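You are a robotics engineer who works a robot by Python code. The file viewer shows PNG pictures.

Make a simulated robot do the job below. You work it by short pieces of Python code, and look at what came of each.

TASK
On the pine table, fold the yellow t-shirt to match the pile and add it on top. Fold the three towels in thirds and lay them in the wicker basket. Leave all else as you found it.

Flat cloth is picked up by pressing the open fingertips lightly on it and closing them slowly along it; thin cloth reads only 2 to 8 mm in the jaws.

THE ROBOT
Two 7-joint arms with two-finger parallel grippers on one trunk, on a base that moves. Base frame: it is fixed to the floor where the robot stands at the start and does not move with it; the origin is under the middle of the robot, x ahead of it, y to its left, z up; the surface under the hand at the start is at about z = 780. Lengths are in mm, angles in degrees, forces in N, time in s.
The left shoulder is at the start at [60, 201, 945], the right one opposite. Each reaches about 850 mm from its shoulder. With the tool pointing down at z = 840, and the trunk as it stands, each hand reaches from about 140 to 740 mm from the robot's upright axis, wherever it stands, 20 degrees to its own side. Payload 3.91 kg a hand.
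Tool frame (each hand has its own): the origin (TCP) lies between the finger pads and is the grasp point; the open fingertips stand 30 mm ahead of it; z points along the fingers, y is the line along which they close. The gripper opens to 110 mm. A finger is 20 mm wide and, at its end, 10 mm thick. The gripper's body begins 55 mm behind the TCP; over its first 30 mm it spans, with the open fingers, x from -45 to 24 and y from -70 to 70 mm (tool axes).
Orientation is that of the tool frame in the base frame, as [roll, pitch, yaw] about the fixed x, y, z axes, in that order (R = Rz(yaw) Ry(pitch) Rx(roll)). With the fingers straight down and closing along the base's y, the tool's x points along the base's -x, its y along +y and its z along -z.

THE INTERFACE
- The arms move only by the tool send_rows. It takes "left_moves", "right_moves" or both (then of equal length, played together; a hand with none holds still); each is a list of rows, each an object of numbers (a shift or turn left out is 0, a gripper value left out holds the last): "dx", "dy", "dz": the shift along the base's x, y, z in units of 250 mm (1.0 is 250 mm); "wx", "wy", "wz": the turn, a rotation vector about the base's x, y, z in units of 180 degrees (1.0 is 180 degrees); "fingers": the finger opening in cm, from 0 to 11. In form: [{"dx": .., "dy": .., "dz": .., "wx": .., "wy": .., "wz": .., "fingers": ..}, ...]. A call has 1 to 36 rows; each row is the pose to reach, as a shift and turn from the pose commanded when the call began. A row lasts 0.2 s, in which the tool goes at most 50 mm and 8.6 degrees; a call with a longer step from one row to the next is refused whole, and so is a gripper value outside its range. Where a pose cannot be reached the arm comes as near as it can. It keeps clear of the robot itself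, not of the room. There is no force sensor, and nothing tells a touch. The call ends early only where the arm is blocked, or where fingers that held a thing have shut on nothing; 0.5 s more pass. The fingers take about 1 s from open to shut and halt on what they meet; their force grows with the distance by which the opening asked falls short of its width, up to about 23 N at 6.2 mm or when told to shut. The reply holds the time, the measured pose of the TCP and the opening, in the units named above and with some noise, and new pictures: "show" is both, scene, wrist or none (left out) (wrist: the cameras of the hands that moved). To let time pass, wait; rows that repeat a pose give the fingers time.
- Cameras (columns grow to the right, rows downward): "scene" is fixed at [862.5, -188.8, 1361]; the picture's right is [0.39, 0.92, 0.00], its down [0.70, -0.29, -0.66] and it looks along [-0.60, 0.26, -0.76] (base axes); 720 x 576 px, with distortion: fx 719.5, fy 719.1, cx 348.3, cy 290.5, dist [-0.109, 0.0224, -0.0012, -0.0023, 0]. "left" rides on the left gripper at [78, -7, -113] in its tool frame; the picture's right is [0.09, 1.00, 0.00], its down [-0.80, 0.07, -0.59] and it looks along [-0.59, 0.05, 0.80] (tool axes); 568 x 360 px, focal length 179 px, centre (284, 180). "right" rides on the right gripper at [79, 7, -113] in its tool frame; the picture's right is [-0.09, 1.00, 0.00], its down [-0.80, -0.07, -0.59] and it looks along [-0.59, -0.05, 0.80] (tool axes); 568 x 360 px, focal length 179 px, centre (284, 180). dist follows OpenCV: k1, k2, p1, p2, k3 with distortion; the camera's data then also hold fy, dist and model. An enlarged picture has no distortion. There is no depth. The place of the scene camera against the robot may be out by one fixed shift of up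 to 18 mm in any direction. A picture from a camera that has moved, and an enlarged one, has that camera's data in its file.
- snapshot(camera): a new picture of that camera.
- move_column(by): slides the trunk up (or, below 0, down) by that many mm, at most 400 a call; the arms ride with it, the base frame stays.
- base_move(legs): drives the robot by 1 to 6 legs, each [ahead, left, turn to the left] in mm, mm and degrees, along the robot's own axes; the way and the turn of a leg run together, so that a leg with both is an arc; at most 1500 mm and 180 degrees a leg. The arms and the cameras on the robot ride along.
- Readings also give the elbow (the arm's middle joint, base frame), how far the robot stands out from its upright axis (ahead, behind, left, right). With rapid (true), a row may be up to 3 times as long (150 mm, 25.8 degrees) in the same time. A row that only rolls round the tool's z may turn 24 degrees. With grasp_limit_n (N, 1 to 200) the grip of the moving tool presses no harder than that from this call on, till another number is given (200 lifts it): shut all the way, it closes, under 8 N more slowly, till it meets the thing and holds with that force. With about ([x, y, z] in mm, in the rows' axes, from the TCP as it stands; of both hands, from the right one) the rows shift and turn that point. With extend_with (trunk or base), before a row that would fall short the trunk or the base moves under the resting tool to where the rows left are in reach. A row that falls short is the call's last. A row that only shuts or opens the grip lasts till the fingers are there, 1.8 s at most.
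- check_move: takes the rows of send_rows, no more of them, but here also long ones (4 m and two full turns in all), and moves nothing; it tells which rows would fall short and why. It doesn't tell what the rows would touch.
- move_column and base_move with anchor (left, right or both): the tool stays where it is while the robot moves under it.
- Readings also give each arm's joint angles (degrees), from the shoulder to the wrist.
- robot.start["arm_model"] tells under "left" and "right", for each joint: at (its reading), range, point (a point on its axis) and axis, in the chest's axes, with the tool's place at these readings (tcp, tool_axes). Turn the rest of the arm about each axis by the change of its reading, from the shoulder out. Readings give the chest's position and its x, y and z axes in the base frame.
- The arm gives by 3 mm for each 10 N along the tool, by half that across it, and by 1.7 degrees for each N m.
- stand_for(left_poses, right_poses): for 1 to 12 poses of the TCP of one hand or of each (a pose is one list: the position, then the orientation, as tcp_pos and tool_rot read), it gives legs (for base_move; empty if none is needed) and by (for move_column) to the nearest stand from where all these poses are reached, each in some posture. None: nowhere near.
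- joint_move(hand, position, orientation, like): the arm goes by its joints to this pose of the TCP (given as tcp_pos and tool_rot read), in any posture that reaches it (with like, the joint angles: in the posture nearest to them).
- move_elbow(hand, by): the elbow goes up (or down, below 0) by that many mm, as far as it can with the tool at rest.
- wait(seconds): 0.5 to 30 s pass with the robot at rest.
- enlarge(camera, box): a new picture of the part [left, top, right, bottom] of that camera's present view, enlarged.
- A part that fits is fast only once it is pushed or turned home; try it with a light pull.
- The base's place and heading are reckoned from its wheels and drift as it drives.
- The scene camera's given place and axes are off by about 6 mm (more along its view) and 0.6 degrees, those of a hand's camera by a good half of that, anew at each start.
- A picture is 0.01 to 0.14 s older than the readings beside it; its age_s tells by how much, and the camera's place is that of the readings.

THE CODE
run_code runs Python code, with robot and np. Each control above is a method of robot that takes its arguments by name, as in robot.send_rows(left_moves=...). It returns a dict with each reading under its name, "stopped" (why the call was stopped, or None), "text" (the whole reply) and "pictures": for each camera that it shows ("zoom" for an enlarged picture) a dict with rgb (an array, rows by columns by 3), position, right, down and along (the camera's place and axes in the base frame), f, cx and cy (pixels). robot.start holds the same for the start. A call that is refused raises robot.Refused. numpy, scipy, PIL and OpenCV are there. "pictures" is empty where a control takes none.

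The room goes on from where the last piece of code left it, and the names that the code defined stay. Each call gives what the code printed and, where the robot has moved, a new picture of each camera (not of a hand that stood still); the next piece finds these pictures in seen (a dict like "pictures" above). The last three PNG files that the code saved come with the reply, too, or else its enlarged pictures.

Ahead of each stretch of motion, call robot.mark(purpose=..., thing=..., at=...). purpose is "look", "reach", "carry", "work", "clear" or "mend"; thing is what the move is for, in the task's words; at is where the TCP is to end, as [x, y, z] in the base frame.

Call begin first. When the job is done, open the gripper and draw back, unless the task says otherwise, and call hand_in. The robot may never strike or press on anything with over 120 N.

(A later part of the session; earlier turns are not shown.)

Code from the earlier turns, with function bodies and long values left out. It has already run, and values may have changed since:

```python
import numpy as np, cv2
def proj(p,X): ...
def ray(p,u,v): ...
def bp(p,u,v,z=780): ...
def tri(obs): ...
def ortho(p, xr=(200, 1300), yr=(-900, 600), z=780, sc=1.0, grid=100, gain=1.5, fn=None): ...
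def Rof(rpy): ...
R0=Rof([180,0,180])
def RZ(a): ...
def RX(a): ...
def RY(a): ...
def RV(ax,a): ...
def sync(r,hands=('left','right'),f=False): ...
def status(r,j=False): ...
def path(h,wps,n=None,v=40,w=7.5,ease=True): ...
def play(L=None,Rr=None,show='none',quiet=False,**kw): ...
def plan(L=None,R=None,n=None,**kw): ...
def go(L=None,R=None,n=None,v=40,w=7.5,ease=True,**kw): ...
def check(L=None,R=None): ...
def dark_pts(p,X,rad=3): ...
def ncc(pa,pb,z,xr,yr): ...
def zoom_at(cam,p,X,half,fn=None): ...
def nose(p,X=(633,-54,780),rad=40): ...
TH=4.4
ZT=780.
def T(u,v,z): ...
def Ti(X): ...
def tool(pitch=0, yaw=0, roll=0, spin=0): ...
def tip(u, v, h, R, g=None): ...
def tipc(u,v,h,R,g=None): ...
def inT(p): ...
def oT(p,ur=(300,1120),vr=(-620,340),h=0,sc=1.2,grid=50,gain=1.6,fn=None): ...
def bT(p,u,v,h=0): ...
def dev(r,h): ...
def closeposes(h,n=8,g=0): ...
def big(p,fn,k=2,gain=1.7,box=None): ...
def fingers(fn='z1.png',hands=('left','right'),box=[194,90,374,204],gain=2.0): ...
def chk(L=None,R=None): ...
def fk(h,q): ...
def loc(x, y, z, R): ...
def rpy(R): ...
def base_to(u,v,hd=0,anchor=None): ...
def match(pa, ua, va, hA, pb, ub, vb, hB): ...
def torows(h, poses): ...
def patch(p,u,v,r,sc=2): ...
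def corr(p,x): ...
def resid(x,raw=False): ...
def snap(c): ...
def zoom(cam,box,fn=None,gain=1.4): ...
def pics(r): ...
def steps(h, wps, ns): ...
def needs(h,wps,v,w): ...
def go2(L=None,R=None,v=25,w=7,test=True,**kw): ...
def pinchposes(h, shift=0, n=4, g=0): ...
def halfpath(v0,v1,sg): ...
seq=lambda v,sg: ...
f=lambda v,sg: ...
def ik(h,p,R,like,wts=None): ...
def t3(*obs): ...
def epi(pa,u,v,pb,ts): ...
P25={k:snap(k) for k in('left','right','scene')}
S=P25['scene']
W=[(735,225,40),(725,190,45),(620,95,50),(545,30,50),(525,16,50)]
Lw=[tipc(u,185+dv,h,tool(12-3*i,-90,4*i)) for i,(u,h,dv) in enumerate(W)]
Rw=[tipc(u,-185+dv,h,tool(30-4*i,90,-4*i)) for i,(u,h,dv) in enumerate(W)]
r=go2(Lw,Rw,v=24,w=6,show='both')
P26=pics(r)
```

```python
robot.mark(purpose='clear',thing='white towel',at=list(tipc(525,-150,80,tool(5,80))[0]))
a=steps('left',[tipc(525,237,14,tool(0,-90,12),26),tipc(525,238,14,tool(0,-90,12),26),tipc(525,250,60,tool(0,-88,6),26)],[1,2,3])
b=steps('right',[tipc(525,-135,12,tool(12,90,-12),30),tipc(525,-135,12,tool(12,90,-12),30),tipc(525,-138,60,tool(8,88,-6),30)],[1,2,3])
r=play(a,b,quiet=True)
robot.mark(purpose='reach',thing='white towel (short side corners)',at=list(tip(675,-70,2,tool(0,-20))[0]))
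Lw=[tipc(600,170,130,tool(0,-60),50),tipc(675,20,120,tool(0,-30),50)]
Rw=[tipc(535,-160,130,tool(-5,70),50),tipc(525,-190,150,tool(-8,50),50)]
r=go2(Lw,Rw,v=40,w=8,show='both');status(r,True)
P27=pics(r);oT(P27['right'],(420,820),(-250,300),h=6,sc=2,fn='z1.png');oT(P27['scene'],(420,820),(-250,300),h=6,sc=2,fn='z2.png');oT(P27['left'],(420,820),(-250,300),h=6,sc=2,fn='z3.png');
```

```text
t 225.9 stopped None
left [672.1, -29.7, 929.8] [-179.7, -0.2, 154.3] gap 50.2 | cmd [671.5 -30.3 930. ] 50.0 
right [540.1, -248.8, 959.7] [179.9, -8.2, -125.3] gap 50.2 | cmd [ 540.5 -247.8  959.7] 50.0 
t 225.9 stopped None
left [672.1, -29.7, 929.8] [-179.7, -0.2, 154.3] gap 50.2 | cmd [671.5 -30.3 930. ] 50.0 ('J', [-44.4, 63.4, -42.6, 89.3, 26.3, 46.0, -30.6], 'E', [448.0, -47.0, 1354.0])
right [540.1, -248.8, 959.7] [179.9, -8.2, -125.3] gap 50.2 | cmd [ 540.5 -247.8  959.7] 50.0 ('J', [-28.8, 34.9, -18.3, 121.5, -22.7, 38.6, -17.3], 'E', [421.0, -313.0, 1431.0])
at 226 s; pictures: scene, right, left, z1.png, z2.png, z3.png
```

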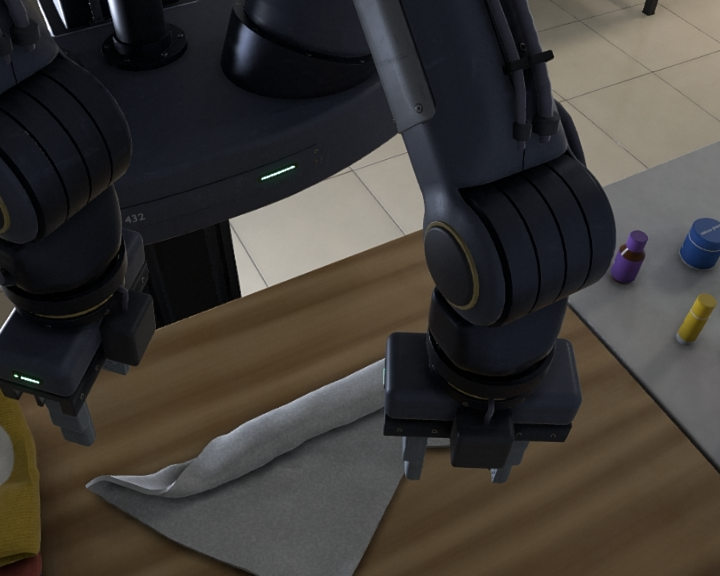

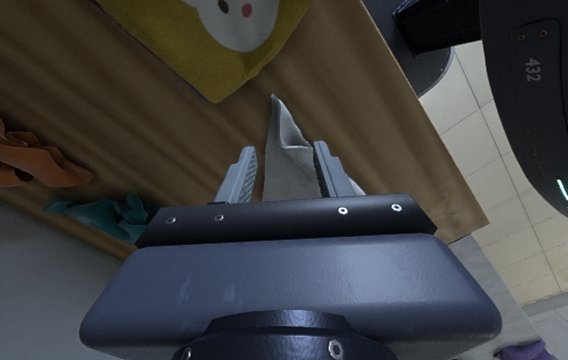

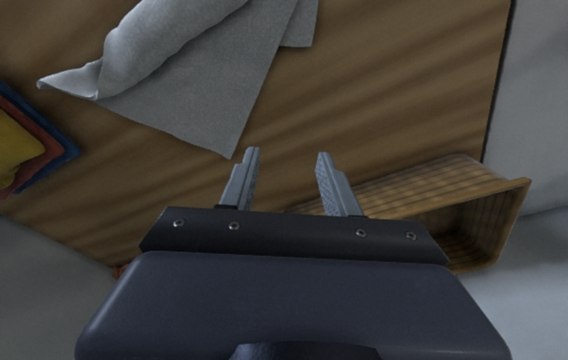

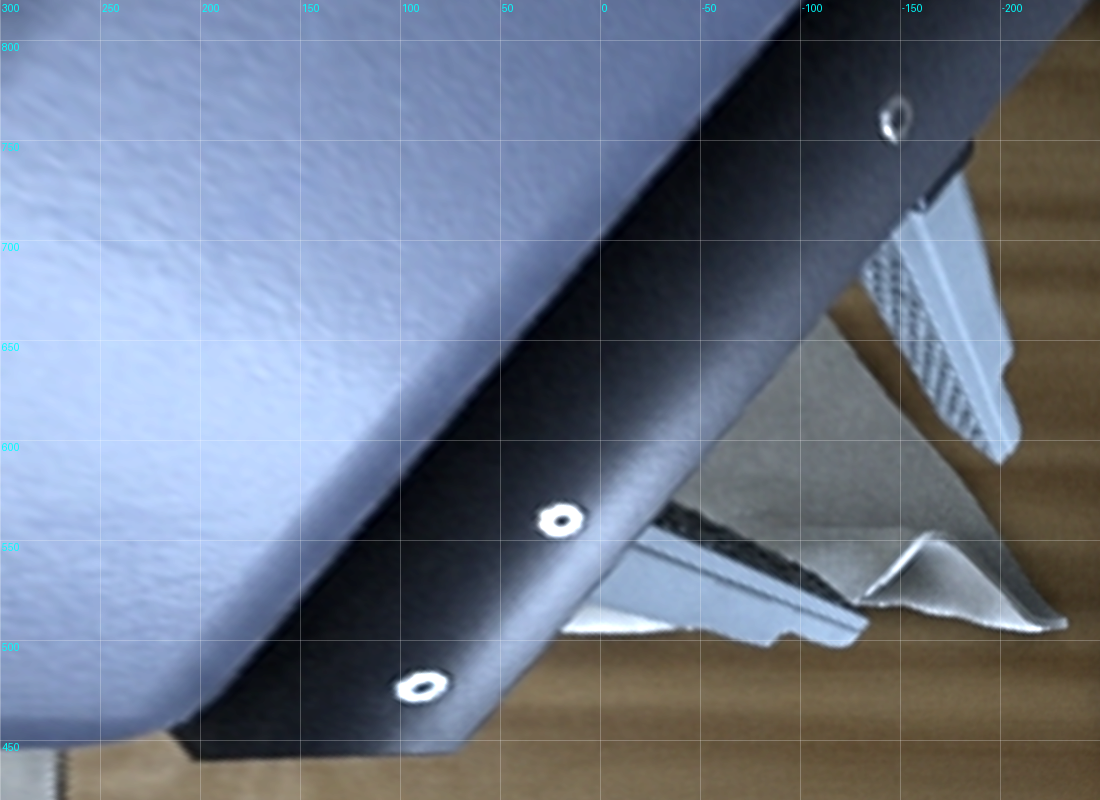

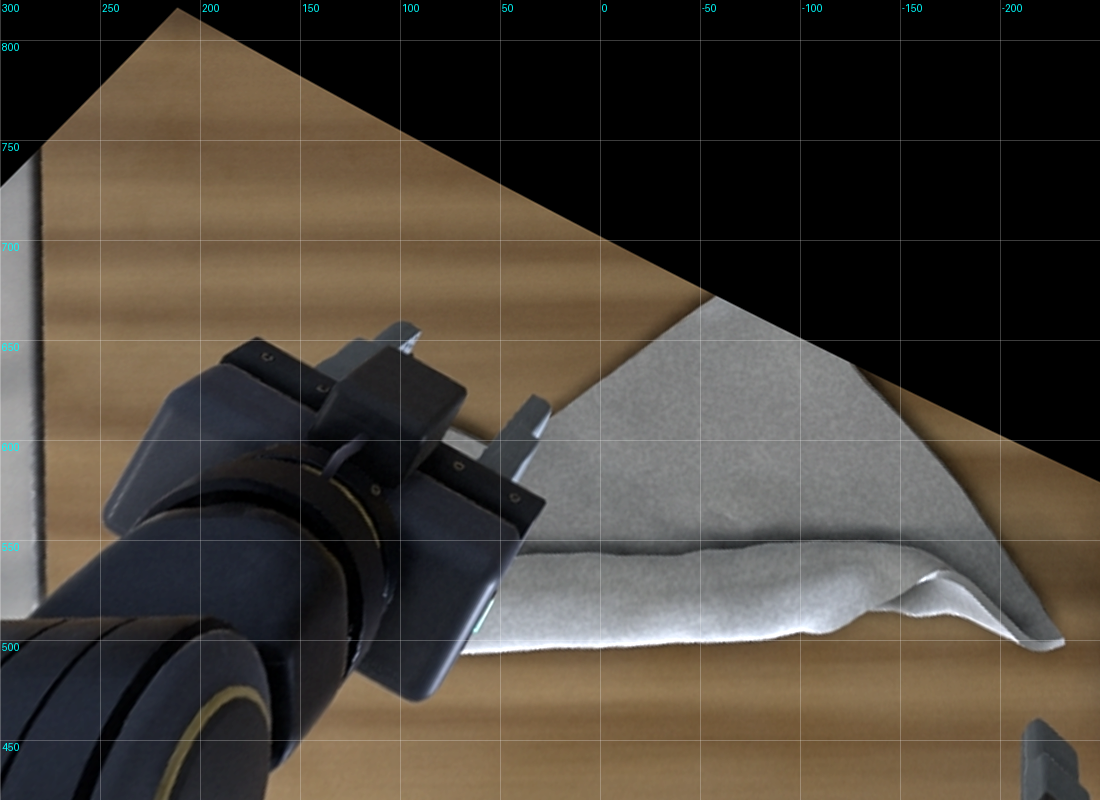

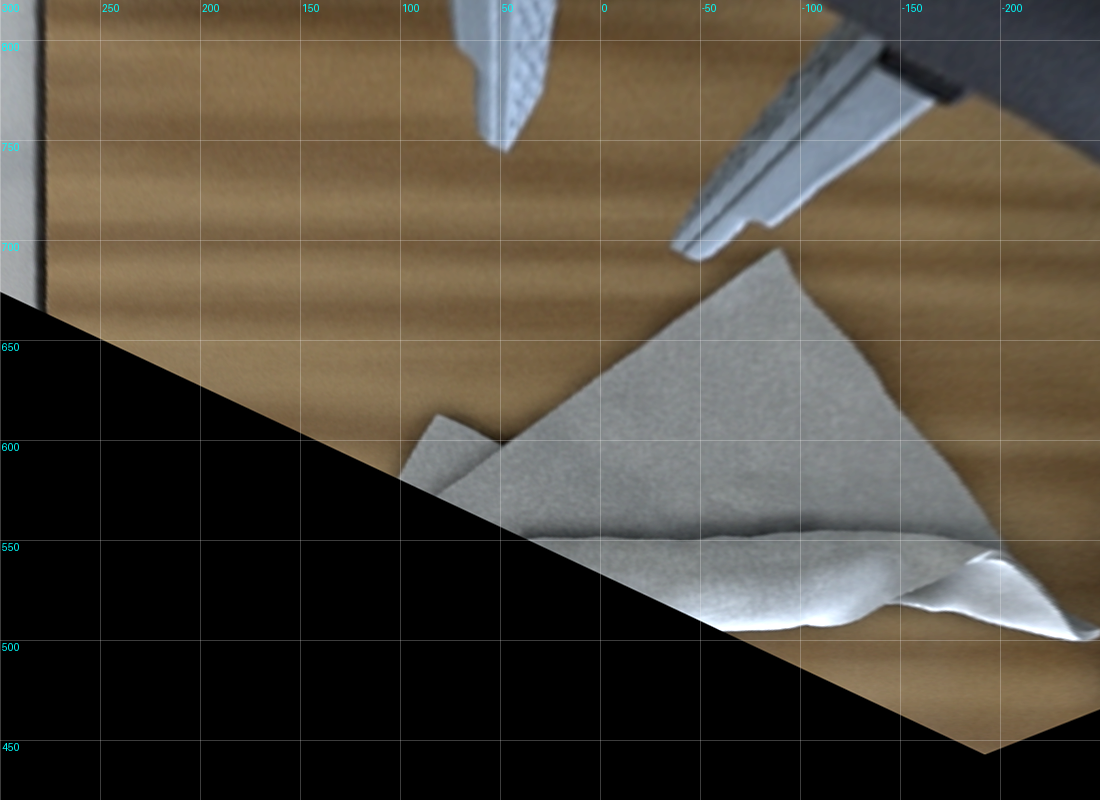

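```python
Lw=[tipc(674,-84,45,tool(0,-8),62)];Rw=[tipc(513,-213,50,tool(0,68),50)]
r=go2(Lw,Rw,v=30,w=7,show='none');status(r,True)
za=zoom('left',[190,60,380,180]);zb=zoom('right',[190,60,380,180])
oT(za,(620,740),(-160,-20),h=4,sc=6,grid=20,fn='z1.png',gain=2.2);oT(zb,(460,580),(-290,-150),h=10,sc=6,grid=20,fn='z2.png',gain=2.2);
```

```text
t 228.0 stopped None
left [678.9, -133.1, 854.9] [179.8, -0.2, 176.2] gap 62.2 | cmd [ 678.5 -134.   855. ] 62.0 
right [527.0, -275.4, 860.0] [179.9, 0.0, -107.7] gap 50.2 | cmd [ 527.8 -275.   860. ] 50.0 
t 228.0 stopped None
left [678.9, -133.1, 854.9] [179.8, -0.2, 176.2] gap 62.2 | cmd [ 678.5 -134.   855. ] 62.0 ('J', [-49.8, 80.7, -41.3, 76.7, 35.3, 46.1, -0.5], 'E', [453.0, -121.0, 1278.0])
right [527.0, -275.4, 860.0] [179.9, 0.0, -107.7] gap 50.2 | cmd [ 527.8 -275.   860. ] 50.0 ('J', [-17.7, 48.7, -20.7, 128.0, -35.7, 7.9, -29.0], 'E', [493.0, -304.0, 1375.0])
at 228 s; pictures: scene, right, left, z1.png, z2.png
```

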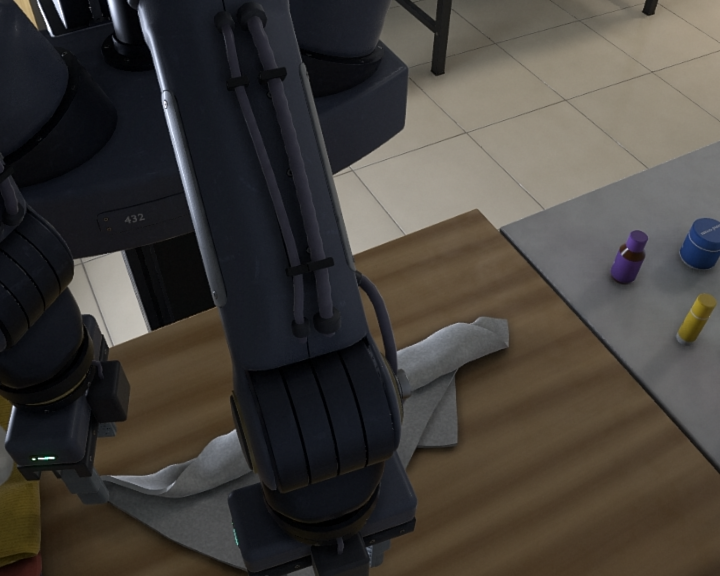

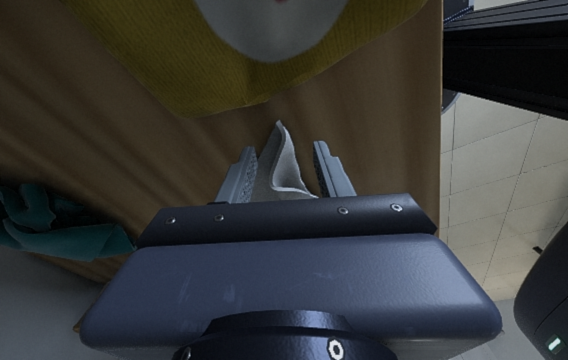

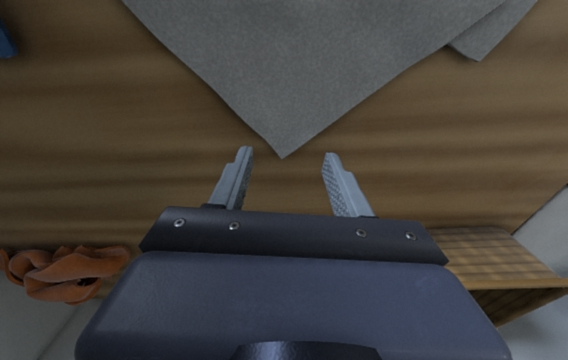

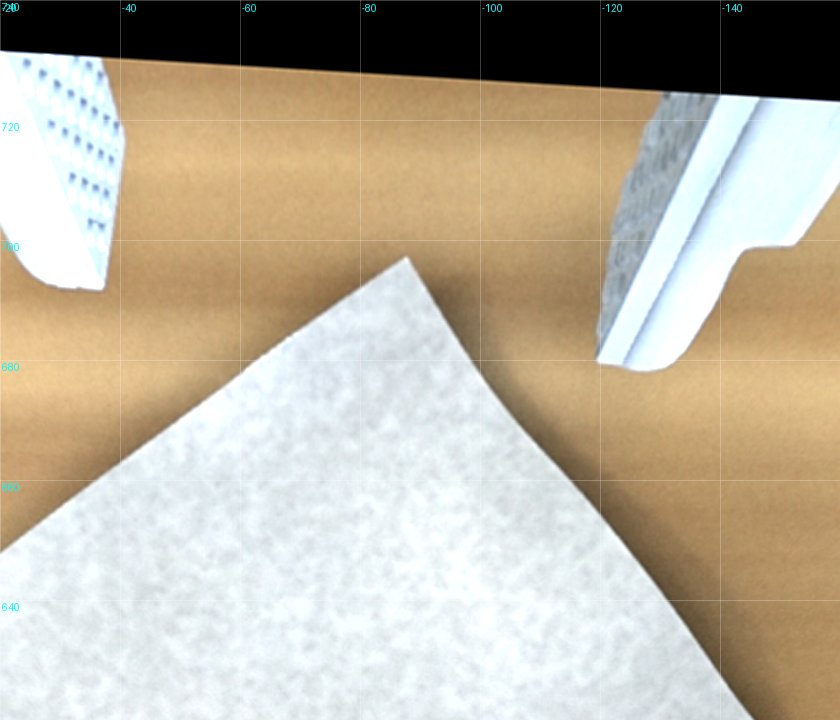

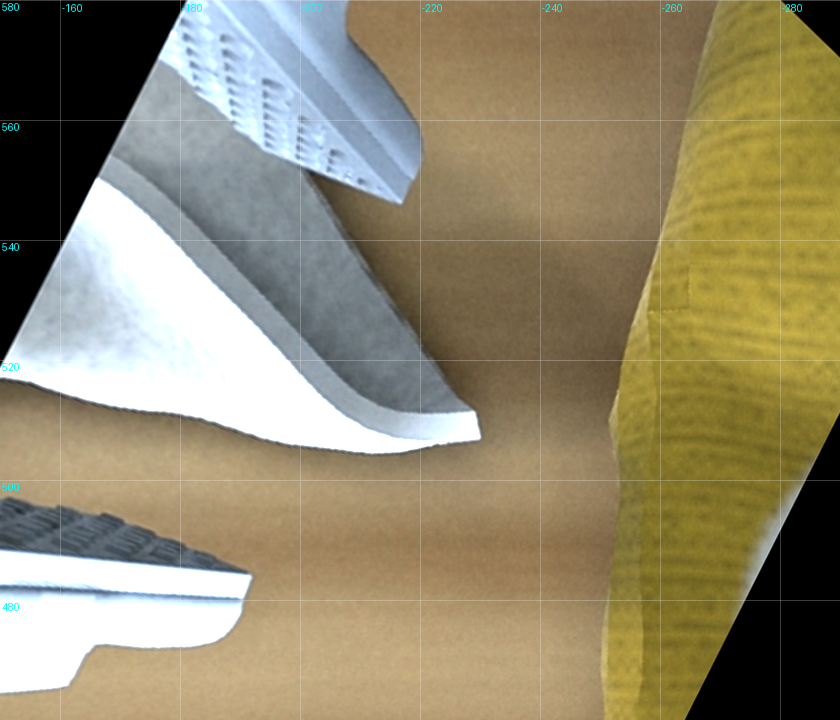

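```python
r=go2([tip(677,-85,0.5,tool(0,-8))],[tip(518,-213,1,tool(0,64))],v=15,quiet=True);print(dev(r,'left'),dev(r,'right'))
r=play(steps('left',[tip(676.9,-85,0.3,tool(0,-8),0)],[5]),steps('right',[tip(518.1,-213,0.8,tool(0,64),0)],[5]),show='none')
fingers()
```

```text
[0.5 0.8 1.9] [-0.5 -0.5 -0.3]
t 246.3 stopped None
left [682.2, -135.1, 812.5] [-179.7, 0.1, 176.4] gap 4.0 | cmd [ 681.4 -134.8  810.3] 0.0 
right [532.7, -275.0, 810.8] [180.0, 0.2, -111.5] gap 3.5 | cmd [ 532.9 -274.6  810.8] 0.0
at 246 s; pictures: scene, right, left, z1.png
```

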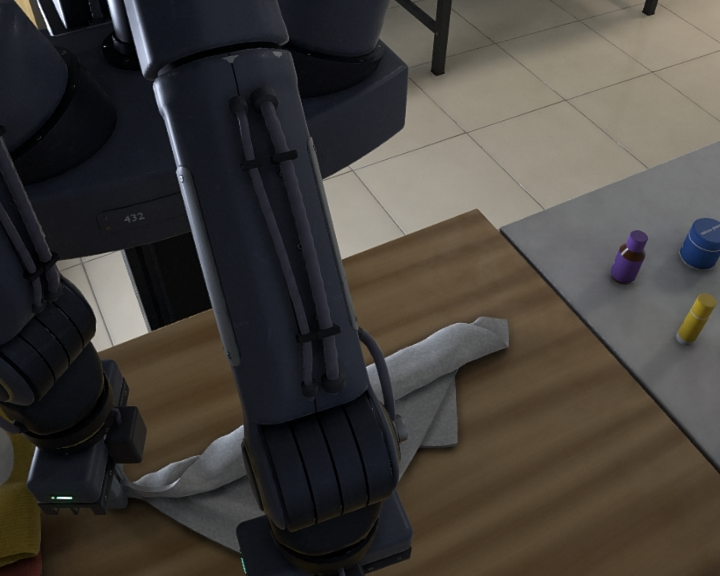

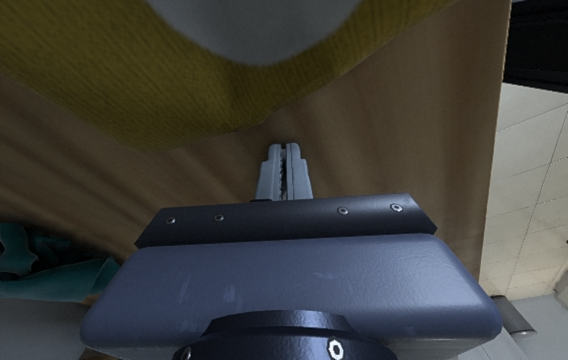

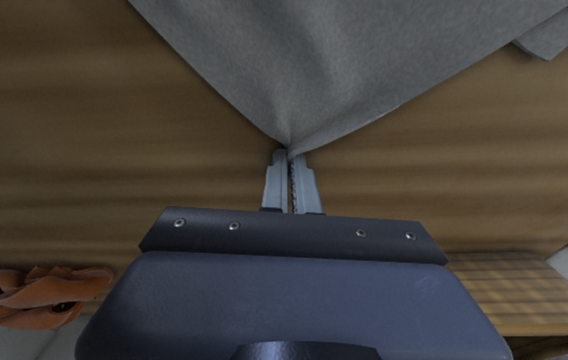

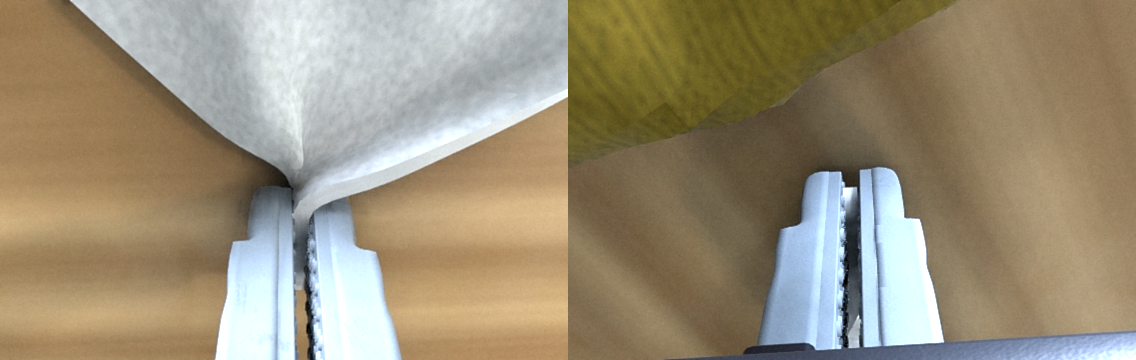

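```python
def tp(p,yaw,roll=0): return RZ(TH)*RY(-p)*RX(roll)*RZ(yaw)*R0   # pitched about the table's v axis
def pair(u,v,h,ang,d,p,yl,yr):
    e=np.array([np.cos(np.radians(ang)),np.sin(np.radians(ang))])*d/2
    return tipc(u+e[0],v+e[1],h,tp(p,yl)),tipc(u-e[0],v-e[1],h,tp(p,yr))
W=[pair(598,-145,60,40,203,0,-6,65),pair(610,-90,200,55,203,12,15,75),pair(640,-10,330,75,204,28,40,88),pair(670,60,410,90,206,40,58,98)]
robot.mark(purpose='work',thing='white towel (spread it out)',at=list(W[-1][0][0]))
r=go2([w[0] for w in W],[w[1] for w in W],v=28,w=7,show='none');status(r,True)
P28={k:snap(k) for k in('left','right','scene')}
```

```text
t 251.4 stopped None
left [636.6, 111.0, 1213.4] [-144.4, 20.0, -111.1] gap 3.5 | cmd [ 636.3  110.4 1213. ] 0.0 
right [652.0, -94.9, 1213.2] [-140.4, -5.3, -79.6] gap 3.5 | cmd [ 652.1  -95.  1213. ] 0.0 
t 251.4 stopped None
left [636.6, 111.0, 1213.4] [-144.4, 20.0, -111.1] gap 3.5 | cmd [ 636.3  110.4 1213. ] 0.0 ('J', [-90.3, 37.1, -103.1, 111.9, 37.7, 35.9, 26.9], 'E', [228.0, -16.0, 1462.0])
right [652.0, -94.9, 1213.2] [-140.4, -5.3, -79.6] gap 3.5 | cmd [ 652.1  -95.  1213. ] 0.0 ('J', [-50.4, 21.0, -9.6, 101.2, -50.4, 48.8, -32.0], 'E', [330.0, -333.0, 1468.0])
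at 252 s; pictures: scene, right, left
```

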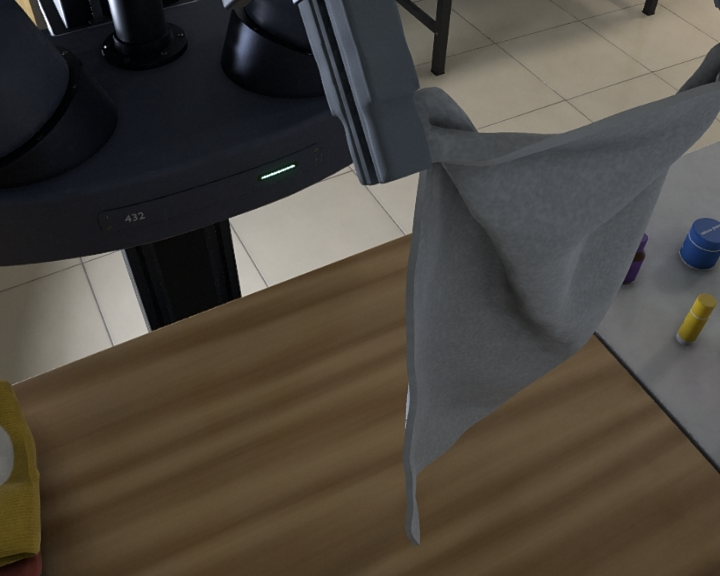

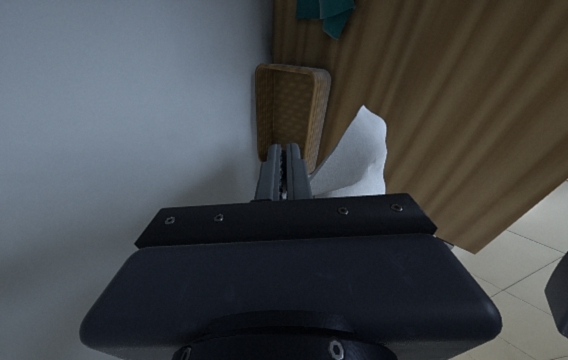

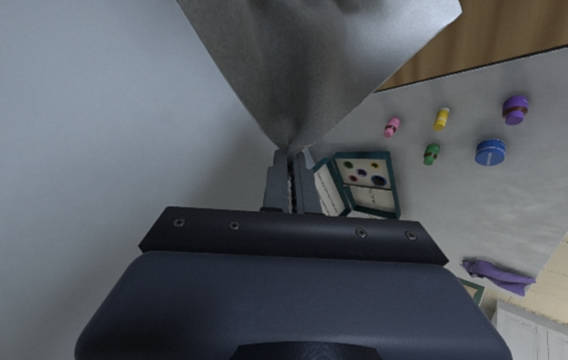

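```python
S,Lp,Rp=P28['scene'],P28['left'],P28['right']
print('bottom right',t3((S,417,544),(Rp,363,105)),'bottom left',t3((S,590,346),(Lp,461,11)))
epi(Lp,461,11,S,(350,400,450,500))
zoom('scene',[360,60,720,560],'z1.png',2.0);
```

```text
bottom right (array([703.4, -27.7, 104.3]), [3.8, 3.8]) bottom left (array([604.3, 182.6,  93.3]), [22.2, 22.2])
350 [584. 155. 152.] [538. 294.]
400 [588. 164. 103.] [538. 331.]
450 [593. 173.  54.] [538. 364.]
500 [597. 183.   5.] [538. 393.]
at 254 s; pictures: z1.png
```

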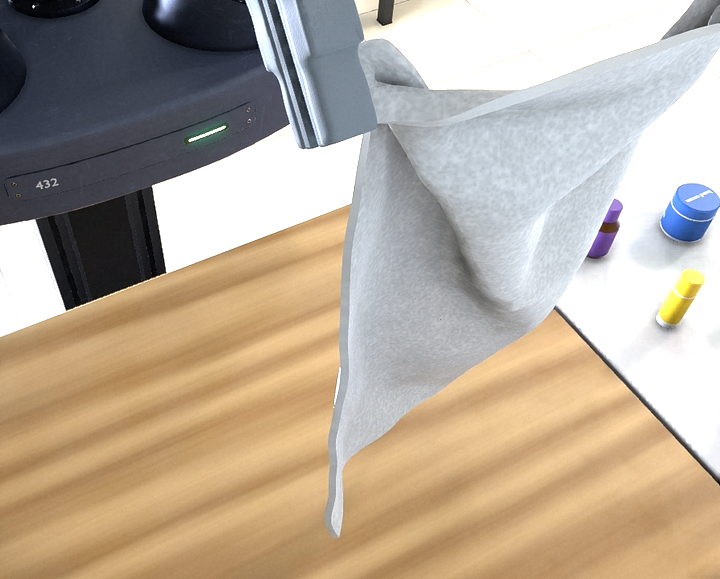

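```python
VC=60
W=[pair(750,VC,390,90,208,44,58,98),pair(800,VC,335,90,208,46,58,98),pair(775,VC,295,90,208,46,58,98),pair(660,VC,200,90,208,40,58,98),pair(560,VC,125,90,208,30,58,98)]
robot.mark(purpose='work',thing='white towel (lay flat)',at=list(W[-1][0][0]))
r=go2([w[0] for w in W],[w[1] for w in W],v=24,w=7,show='both');status(r,True)
P29=pics(r);oT(P29['scene'],(420,820),(-200,300),h=4,sc=2,fn='z1.png');
```

```text
t 259.3 stopped None
left [531.6, 104.3, 930.5] [-153.9, 15.3, -113.9] gap 3.2 | cmd [530.8 103.3 931. ] 0.0 
right [546.3, -103.6, 931.1] [-150.3, -3.9, -78.6] gap 3.5 | cmd [ 546.8 -104.1  931. ] 0.0 
t 259.3 stopped None
left [531.6, 104.3, 930.5] [-153.9, 15.3, -113.9] gap 3.2 | cmd [530.8 103.3 931. ] 0.0 ('J', [-5.0, 34.0, -7.9, 142.9, 25.8, -30.7, 26.2], 'E', [404.0, 178.0, 1409.0])
right [546.3, -103.6, 931.1] [-150.3, -3.9, -78.6] gap 3.5 | cmd [ 546.8 -104.1  931. ] 0.0 ('J', [-59.2, 52.9, -21.6, 128.7, -114.0, 19.1, 57.3], 'E', [379.0, -161.0, 1411.0])
at 259 s; pictures: scene, right, left, z1.png
```

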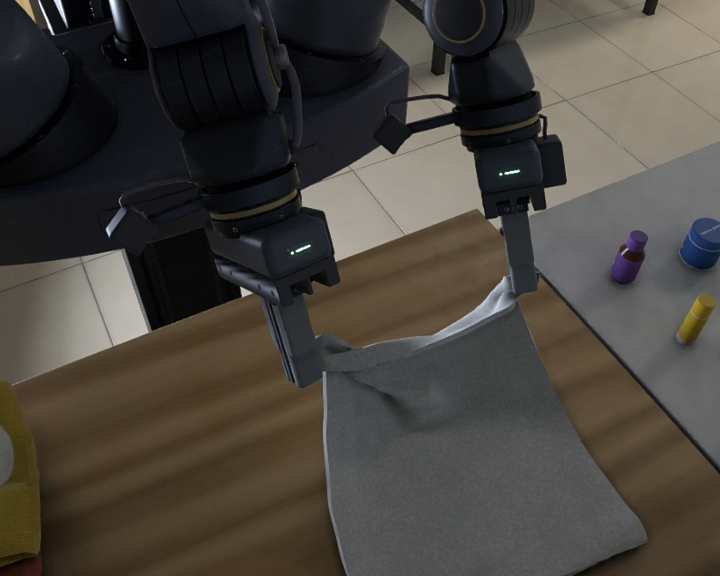

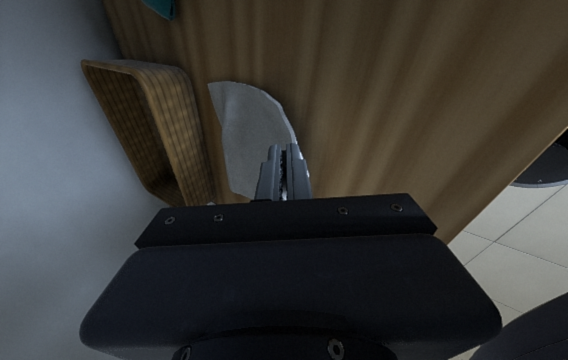

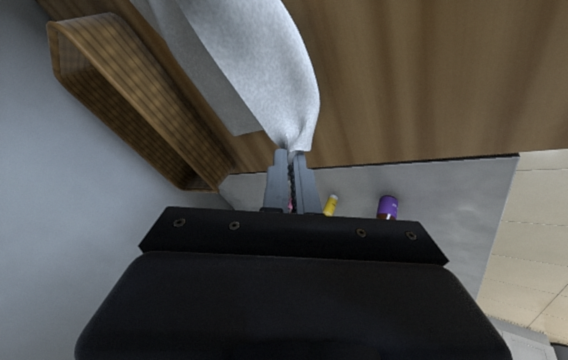

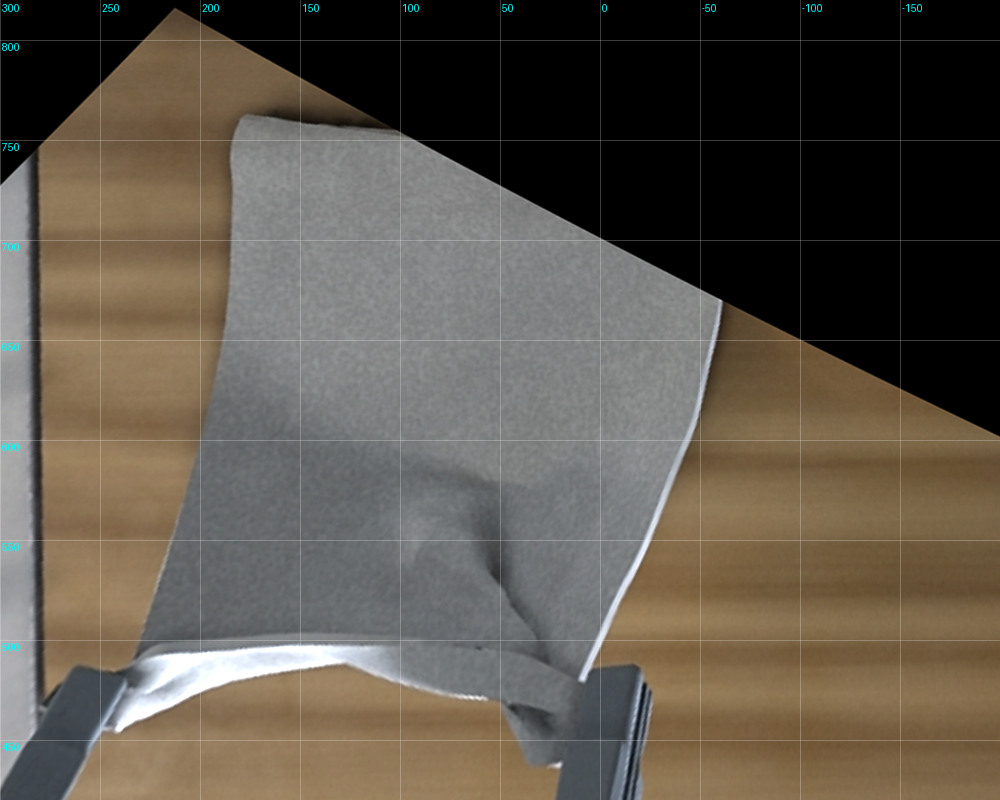

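```python
zoom('scene',[540,456,690,576],'z1.png',2.0);zr=zoom('right',[190,65,330,205],'z2.png',2.0)
oT(P29['right'],(520,840),(-150,250),h=4,sc=2.5,fn='z3.png',gain=2)
def curve3(pa,ptsa,pb,ptsb):
    # 3D points of an edge: each point in view a is matched to the polyline of view b
    ptsb=np.array(ptsb,float);dense=np.vstack([np.linspace(a,b,20) for a,b in zip(ptsb,ptsb[1:])]);out=[]
    for u,v in ptsa:
        best=min((tri([(pa,u,v),(pb,x,y)]) for x,y in dense),key=lambda t:t[1][0]);X=Ti(best[0]);X[2]-=ZT;out.append(X)
    return np.array(out)
```

```text
at 259 s; pictures: z1.png, z2.png, z3.png
```

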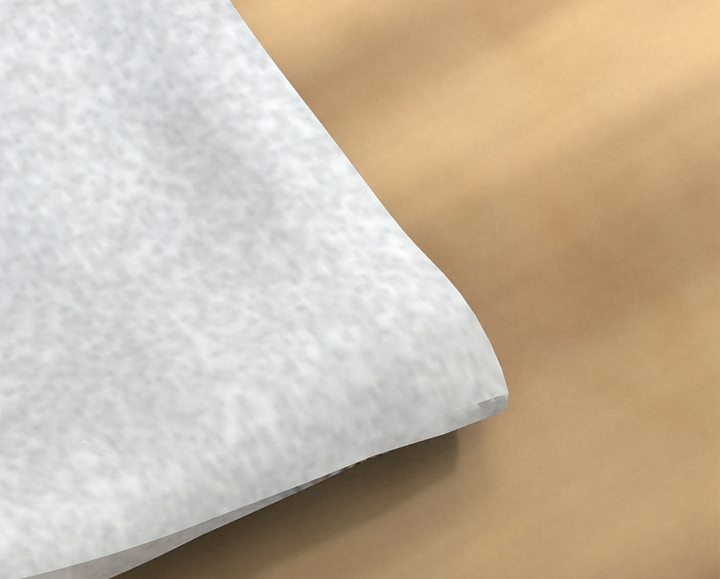

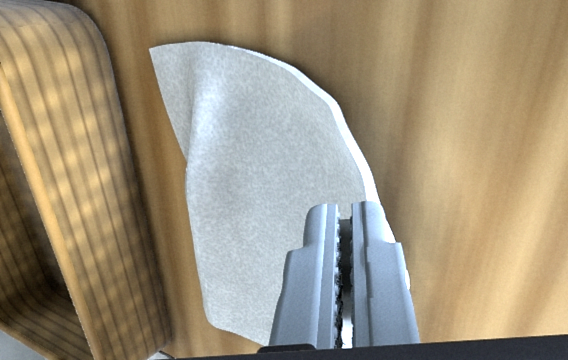

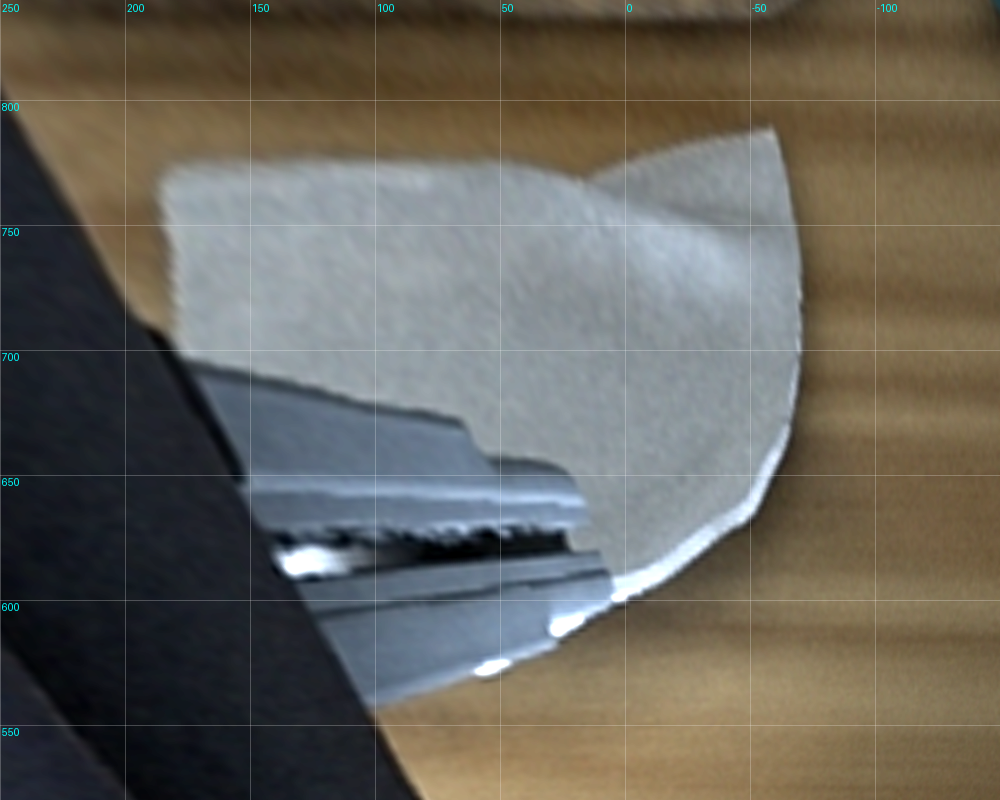

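```python
W=[pair(505,VC,140,90,208,16,58,98),pair(455,VC,150,90,208,4,58,98)]
robot.mark(purpose='mend',thing='white towel (roll out a tucked corner)',at=list(W[-1][0][0]))
r=go2([w[0] for w in W],[w[1] for w in W],v=22,w=7,show='both')
if r:
    status(r,True);P29=pics(r);oT(P29['scene'],(380,780),(-200,300),h=4,sc=2,fn='z1.png');
```

```text
t 261.2 stopped None
left [439.8, 96.6, 960.1] [-176.8, 2.0, -117.7] gap 3.0 | cmd [439.   96.3 959.9] 0.0 
right [454.6, -110.7, 959.8] [-176.1, -0.7, -77.8] gap 3.5 | cmd [ 454.9 -111.1  959.9] 0.0 
t 261.2 stopped None
left [439.8, 96.6, 960.1] [-176.8, 2.0, -117.7] gap 3.0 | cmd [439.   96.3 959.9] 0.0 ('J', [-61.6, 40.6, -69.1, 143.6, 50.9, 22.7, 9.2], 'E', [333.0, -2.0, 1447.0])
right [454.6, -110.7, 959.8] [-176.1, -0.7, -77.8] gap 3.5 | cmd [ 454.9 -111.1  959.9] 0.0 ('J', [-38.3, 39.1, 5.7, 129.2, -44.4, 30.9, -13.5], 'E', [416.0, -272.0, 1431.0])
at 262 s; pictures: scene, right, left, z1.png
```

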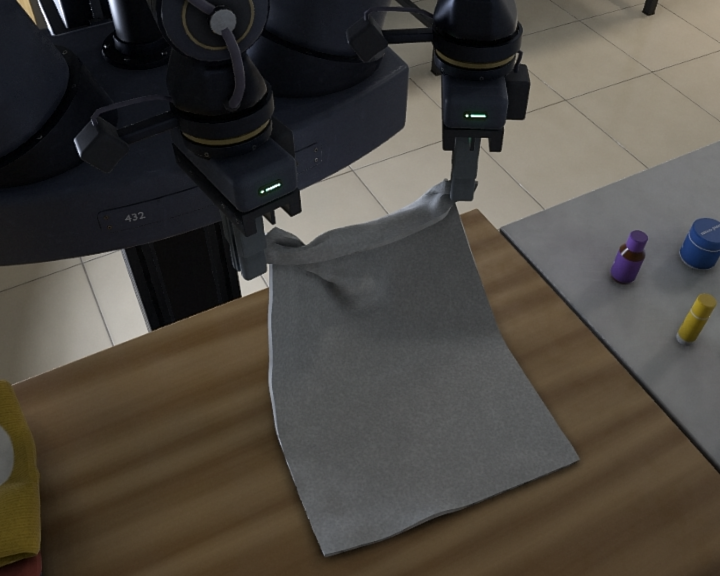

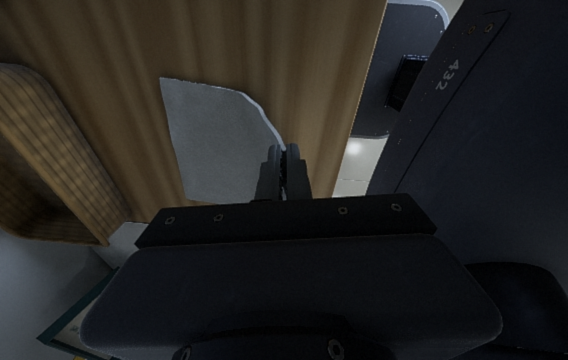

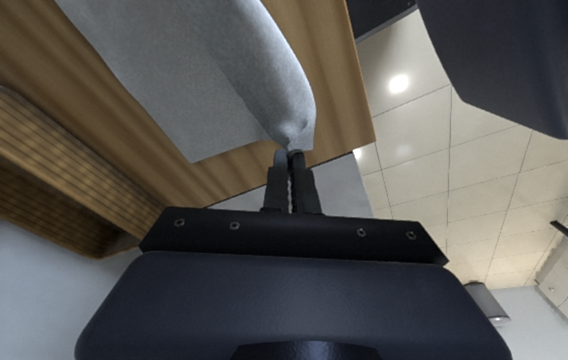

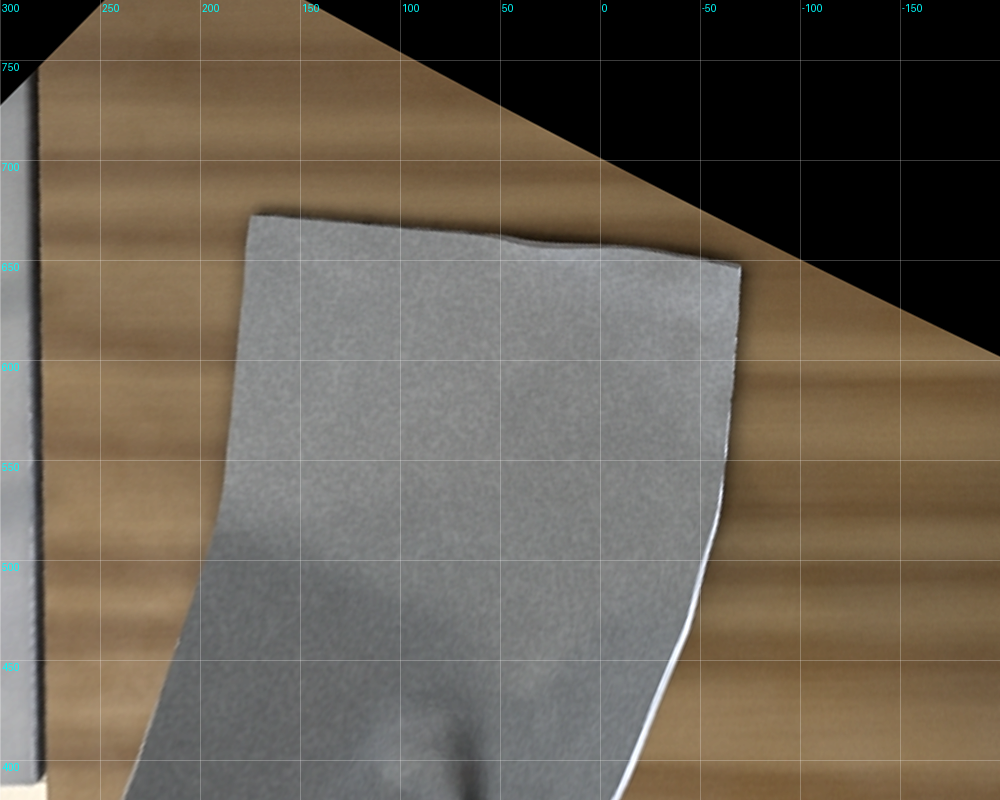

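```python
W=[pair(445,VC+8,105,86,210,4,56,95),pair(462,VC+10,58,84,212,10,54,93),pair(476,VC+10,22,84,212,14,54,93)]
robot.mark(purpose='work',thing='white towel (fold first third)',at=list(W[-1][0][0]))
r=go2([w[0] for w in W],[w[1] for w in W],v=18,w=6,show='both')
if r:
    status(r,True);P29=pics(r);oT(P29['scene'],(350,750),(-200,300),h=8,sc=2,fn='z1.png');zoom('scene',[230,220,600,516],'z2.png',2.0)
```

```text
t 264.6 stopped None
left [465.5, 110.8, 831.1] [-168.6, 8.0, -120.6] gap 3.0 | cmd [465.  109.7 831.1] 0.0 
right [458.4, -102.8, 830.8] [-165.8, -0.9, -82.5] gap 3.5 | cmd [ 459.  -102.2  831.1] 0.0 
t 264.6 stopped None
left [465.5, 110.8, 831.1] [-168.6, 8.0, -120.6] gap 3.0 | cmd [465.  109.7 831.1] 0.0 ('J', [14.1, 52.7, 1.0, 140.2, 29.0, -35.5, 11.2], 'E', [472.0, 234.0, 1310.0])
right [458.4, -102.8, 830.8] [-165.8, -0.9, -82.5] gap 3.5 | cmd [ 459.  -102.2  831.1] 0.0 ('J', [-77.9, 78.6, -33.5, 128.4, -46.7, -16.2, 14.8], 'E', [301.0, -33.0, 1314.0])
at 265 s; pictures: scene, right, left, z1.png, z2.png
```

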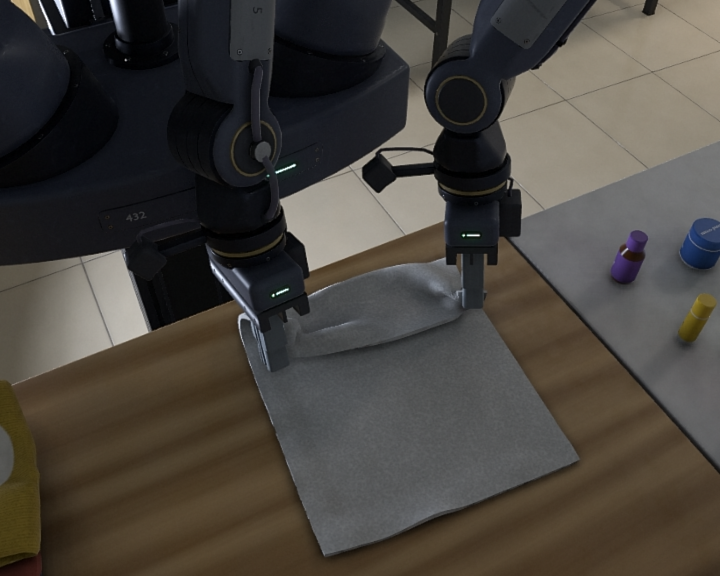

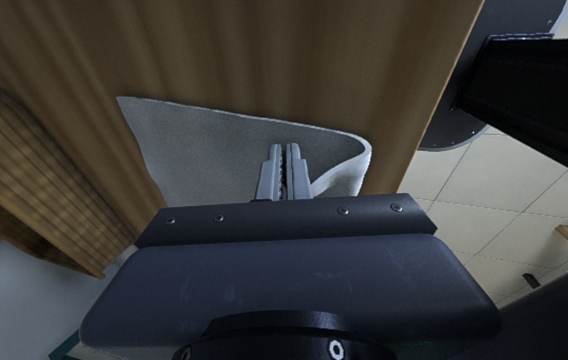

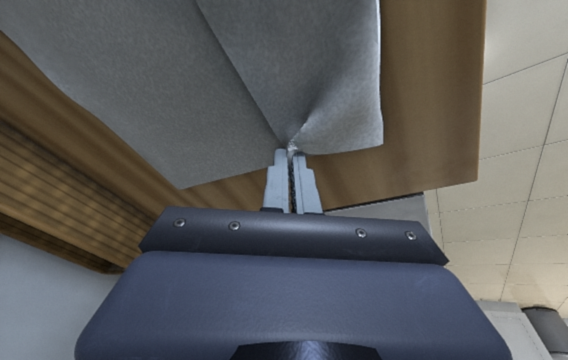

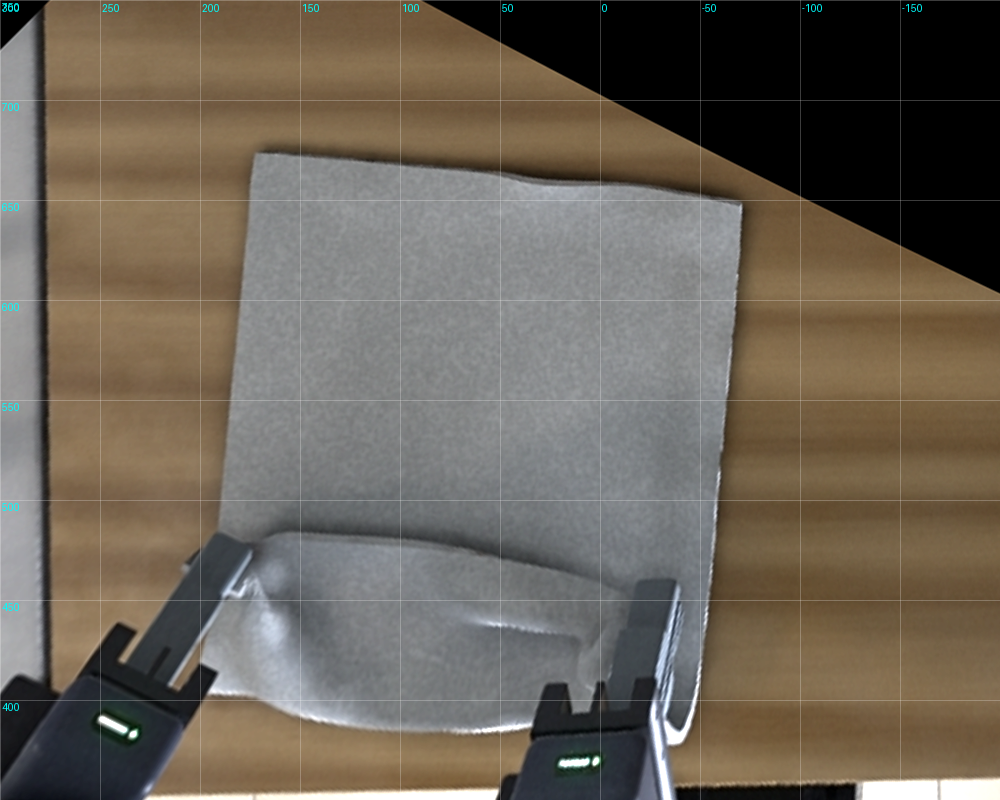

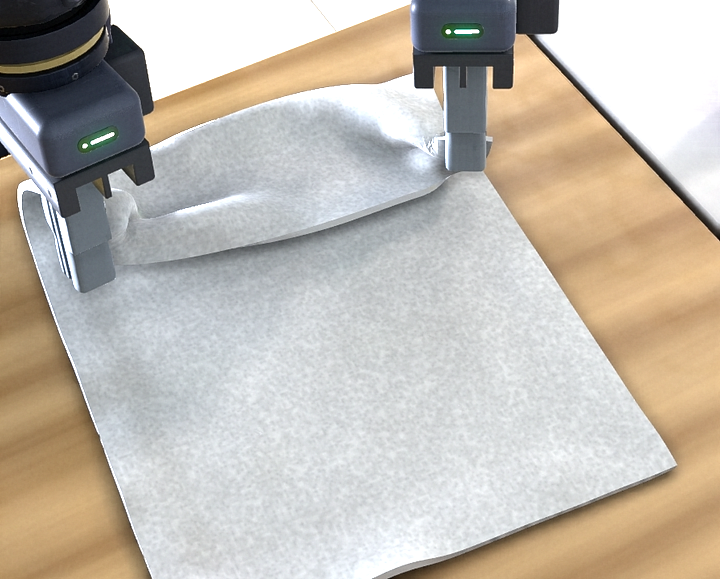

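```python
w1=pair(498,VC+8,22,84,214,12,54,93);w2=pair(500,VC+8,15,84,216,12,54,93);w3=pair(506,VC+8,60,84,226,8,54,93)
G=lambda w,g:(w[0],w[1],g)
r=play(steps('left',[w1[0],G(w2[0],24),G(w2[0],24),G(w3[0],24)],[2,1,2,3]),steps('right',[w1[1],G(w2[1],24),G(w2[1],24),G(w3[1],24)],[2,1,2,3]),quiet=True)
robot.mark(purpose='reach',thing='white towel (far corners)',at=list(tip(655,160,1,tool(0,40))[0]))
Lw=[tipc(580,175,90,tool(0,40),44),tipc(650,168,60,tool(0,-6),44)]
Rw=[tipc(570,-65,90,tool(0,50),44),tipc(628,-62,60,tool(0,-6),44)]
r=go2(Lw,Rw,v=35,w=8,show='both');status(r,True)
P30=pics(r);oT(P30['scene'],(350,750),(-200,300),h=8,sc=2,fn='z1.png');
```

```text
t 270.5 stopped None
left [635.9, 115.8, 869.8] [179.9, 0.0, 178.4] gap 44.0 | cmd [635.2 115.4 870. ] 44.0 
right [630.5, -116.5, 870.1] [-179.9, -0.3, 178.6] gap 44.5 | cmd [ 630.9 -115.6  870. ] 44.0 
t 270.5 stopped None
left [635.9, 115.8, 869.8] [179.9, 0.0, 178.4] gap 44.0 | cmd [635.2 115.4 870. ] 44.0 ('J', [-26.2, 60.1, -41.3, 100.3, 29.4, 31.3, -29.3], 'E', [489.0, 39.0, 1342.1])
right [630.5, -116.5, 870.1] [-179.9, -0.3, 178.6] gap 44.5 | cmd [ 630.9 -115.6  870. ] 44.0 ('J', [-27.0, 60.7, -9.6, 96.8, -19.5, 32.2, 44.7], 'E', [509.0, -230.0, 1341.0])
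at 271 s; pictures: scene, right, left, z1.png
```

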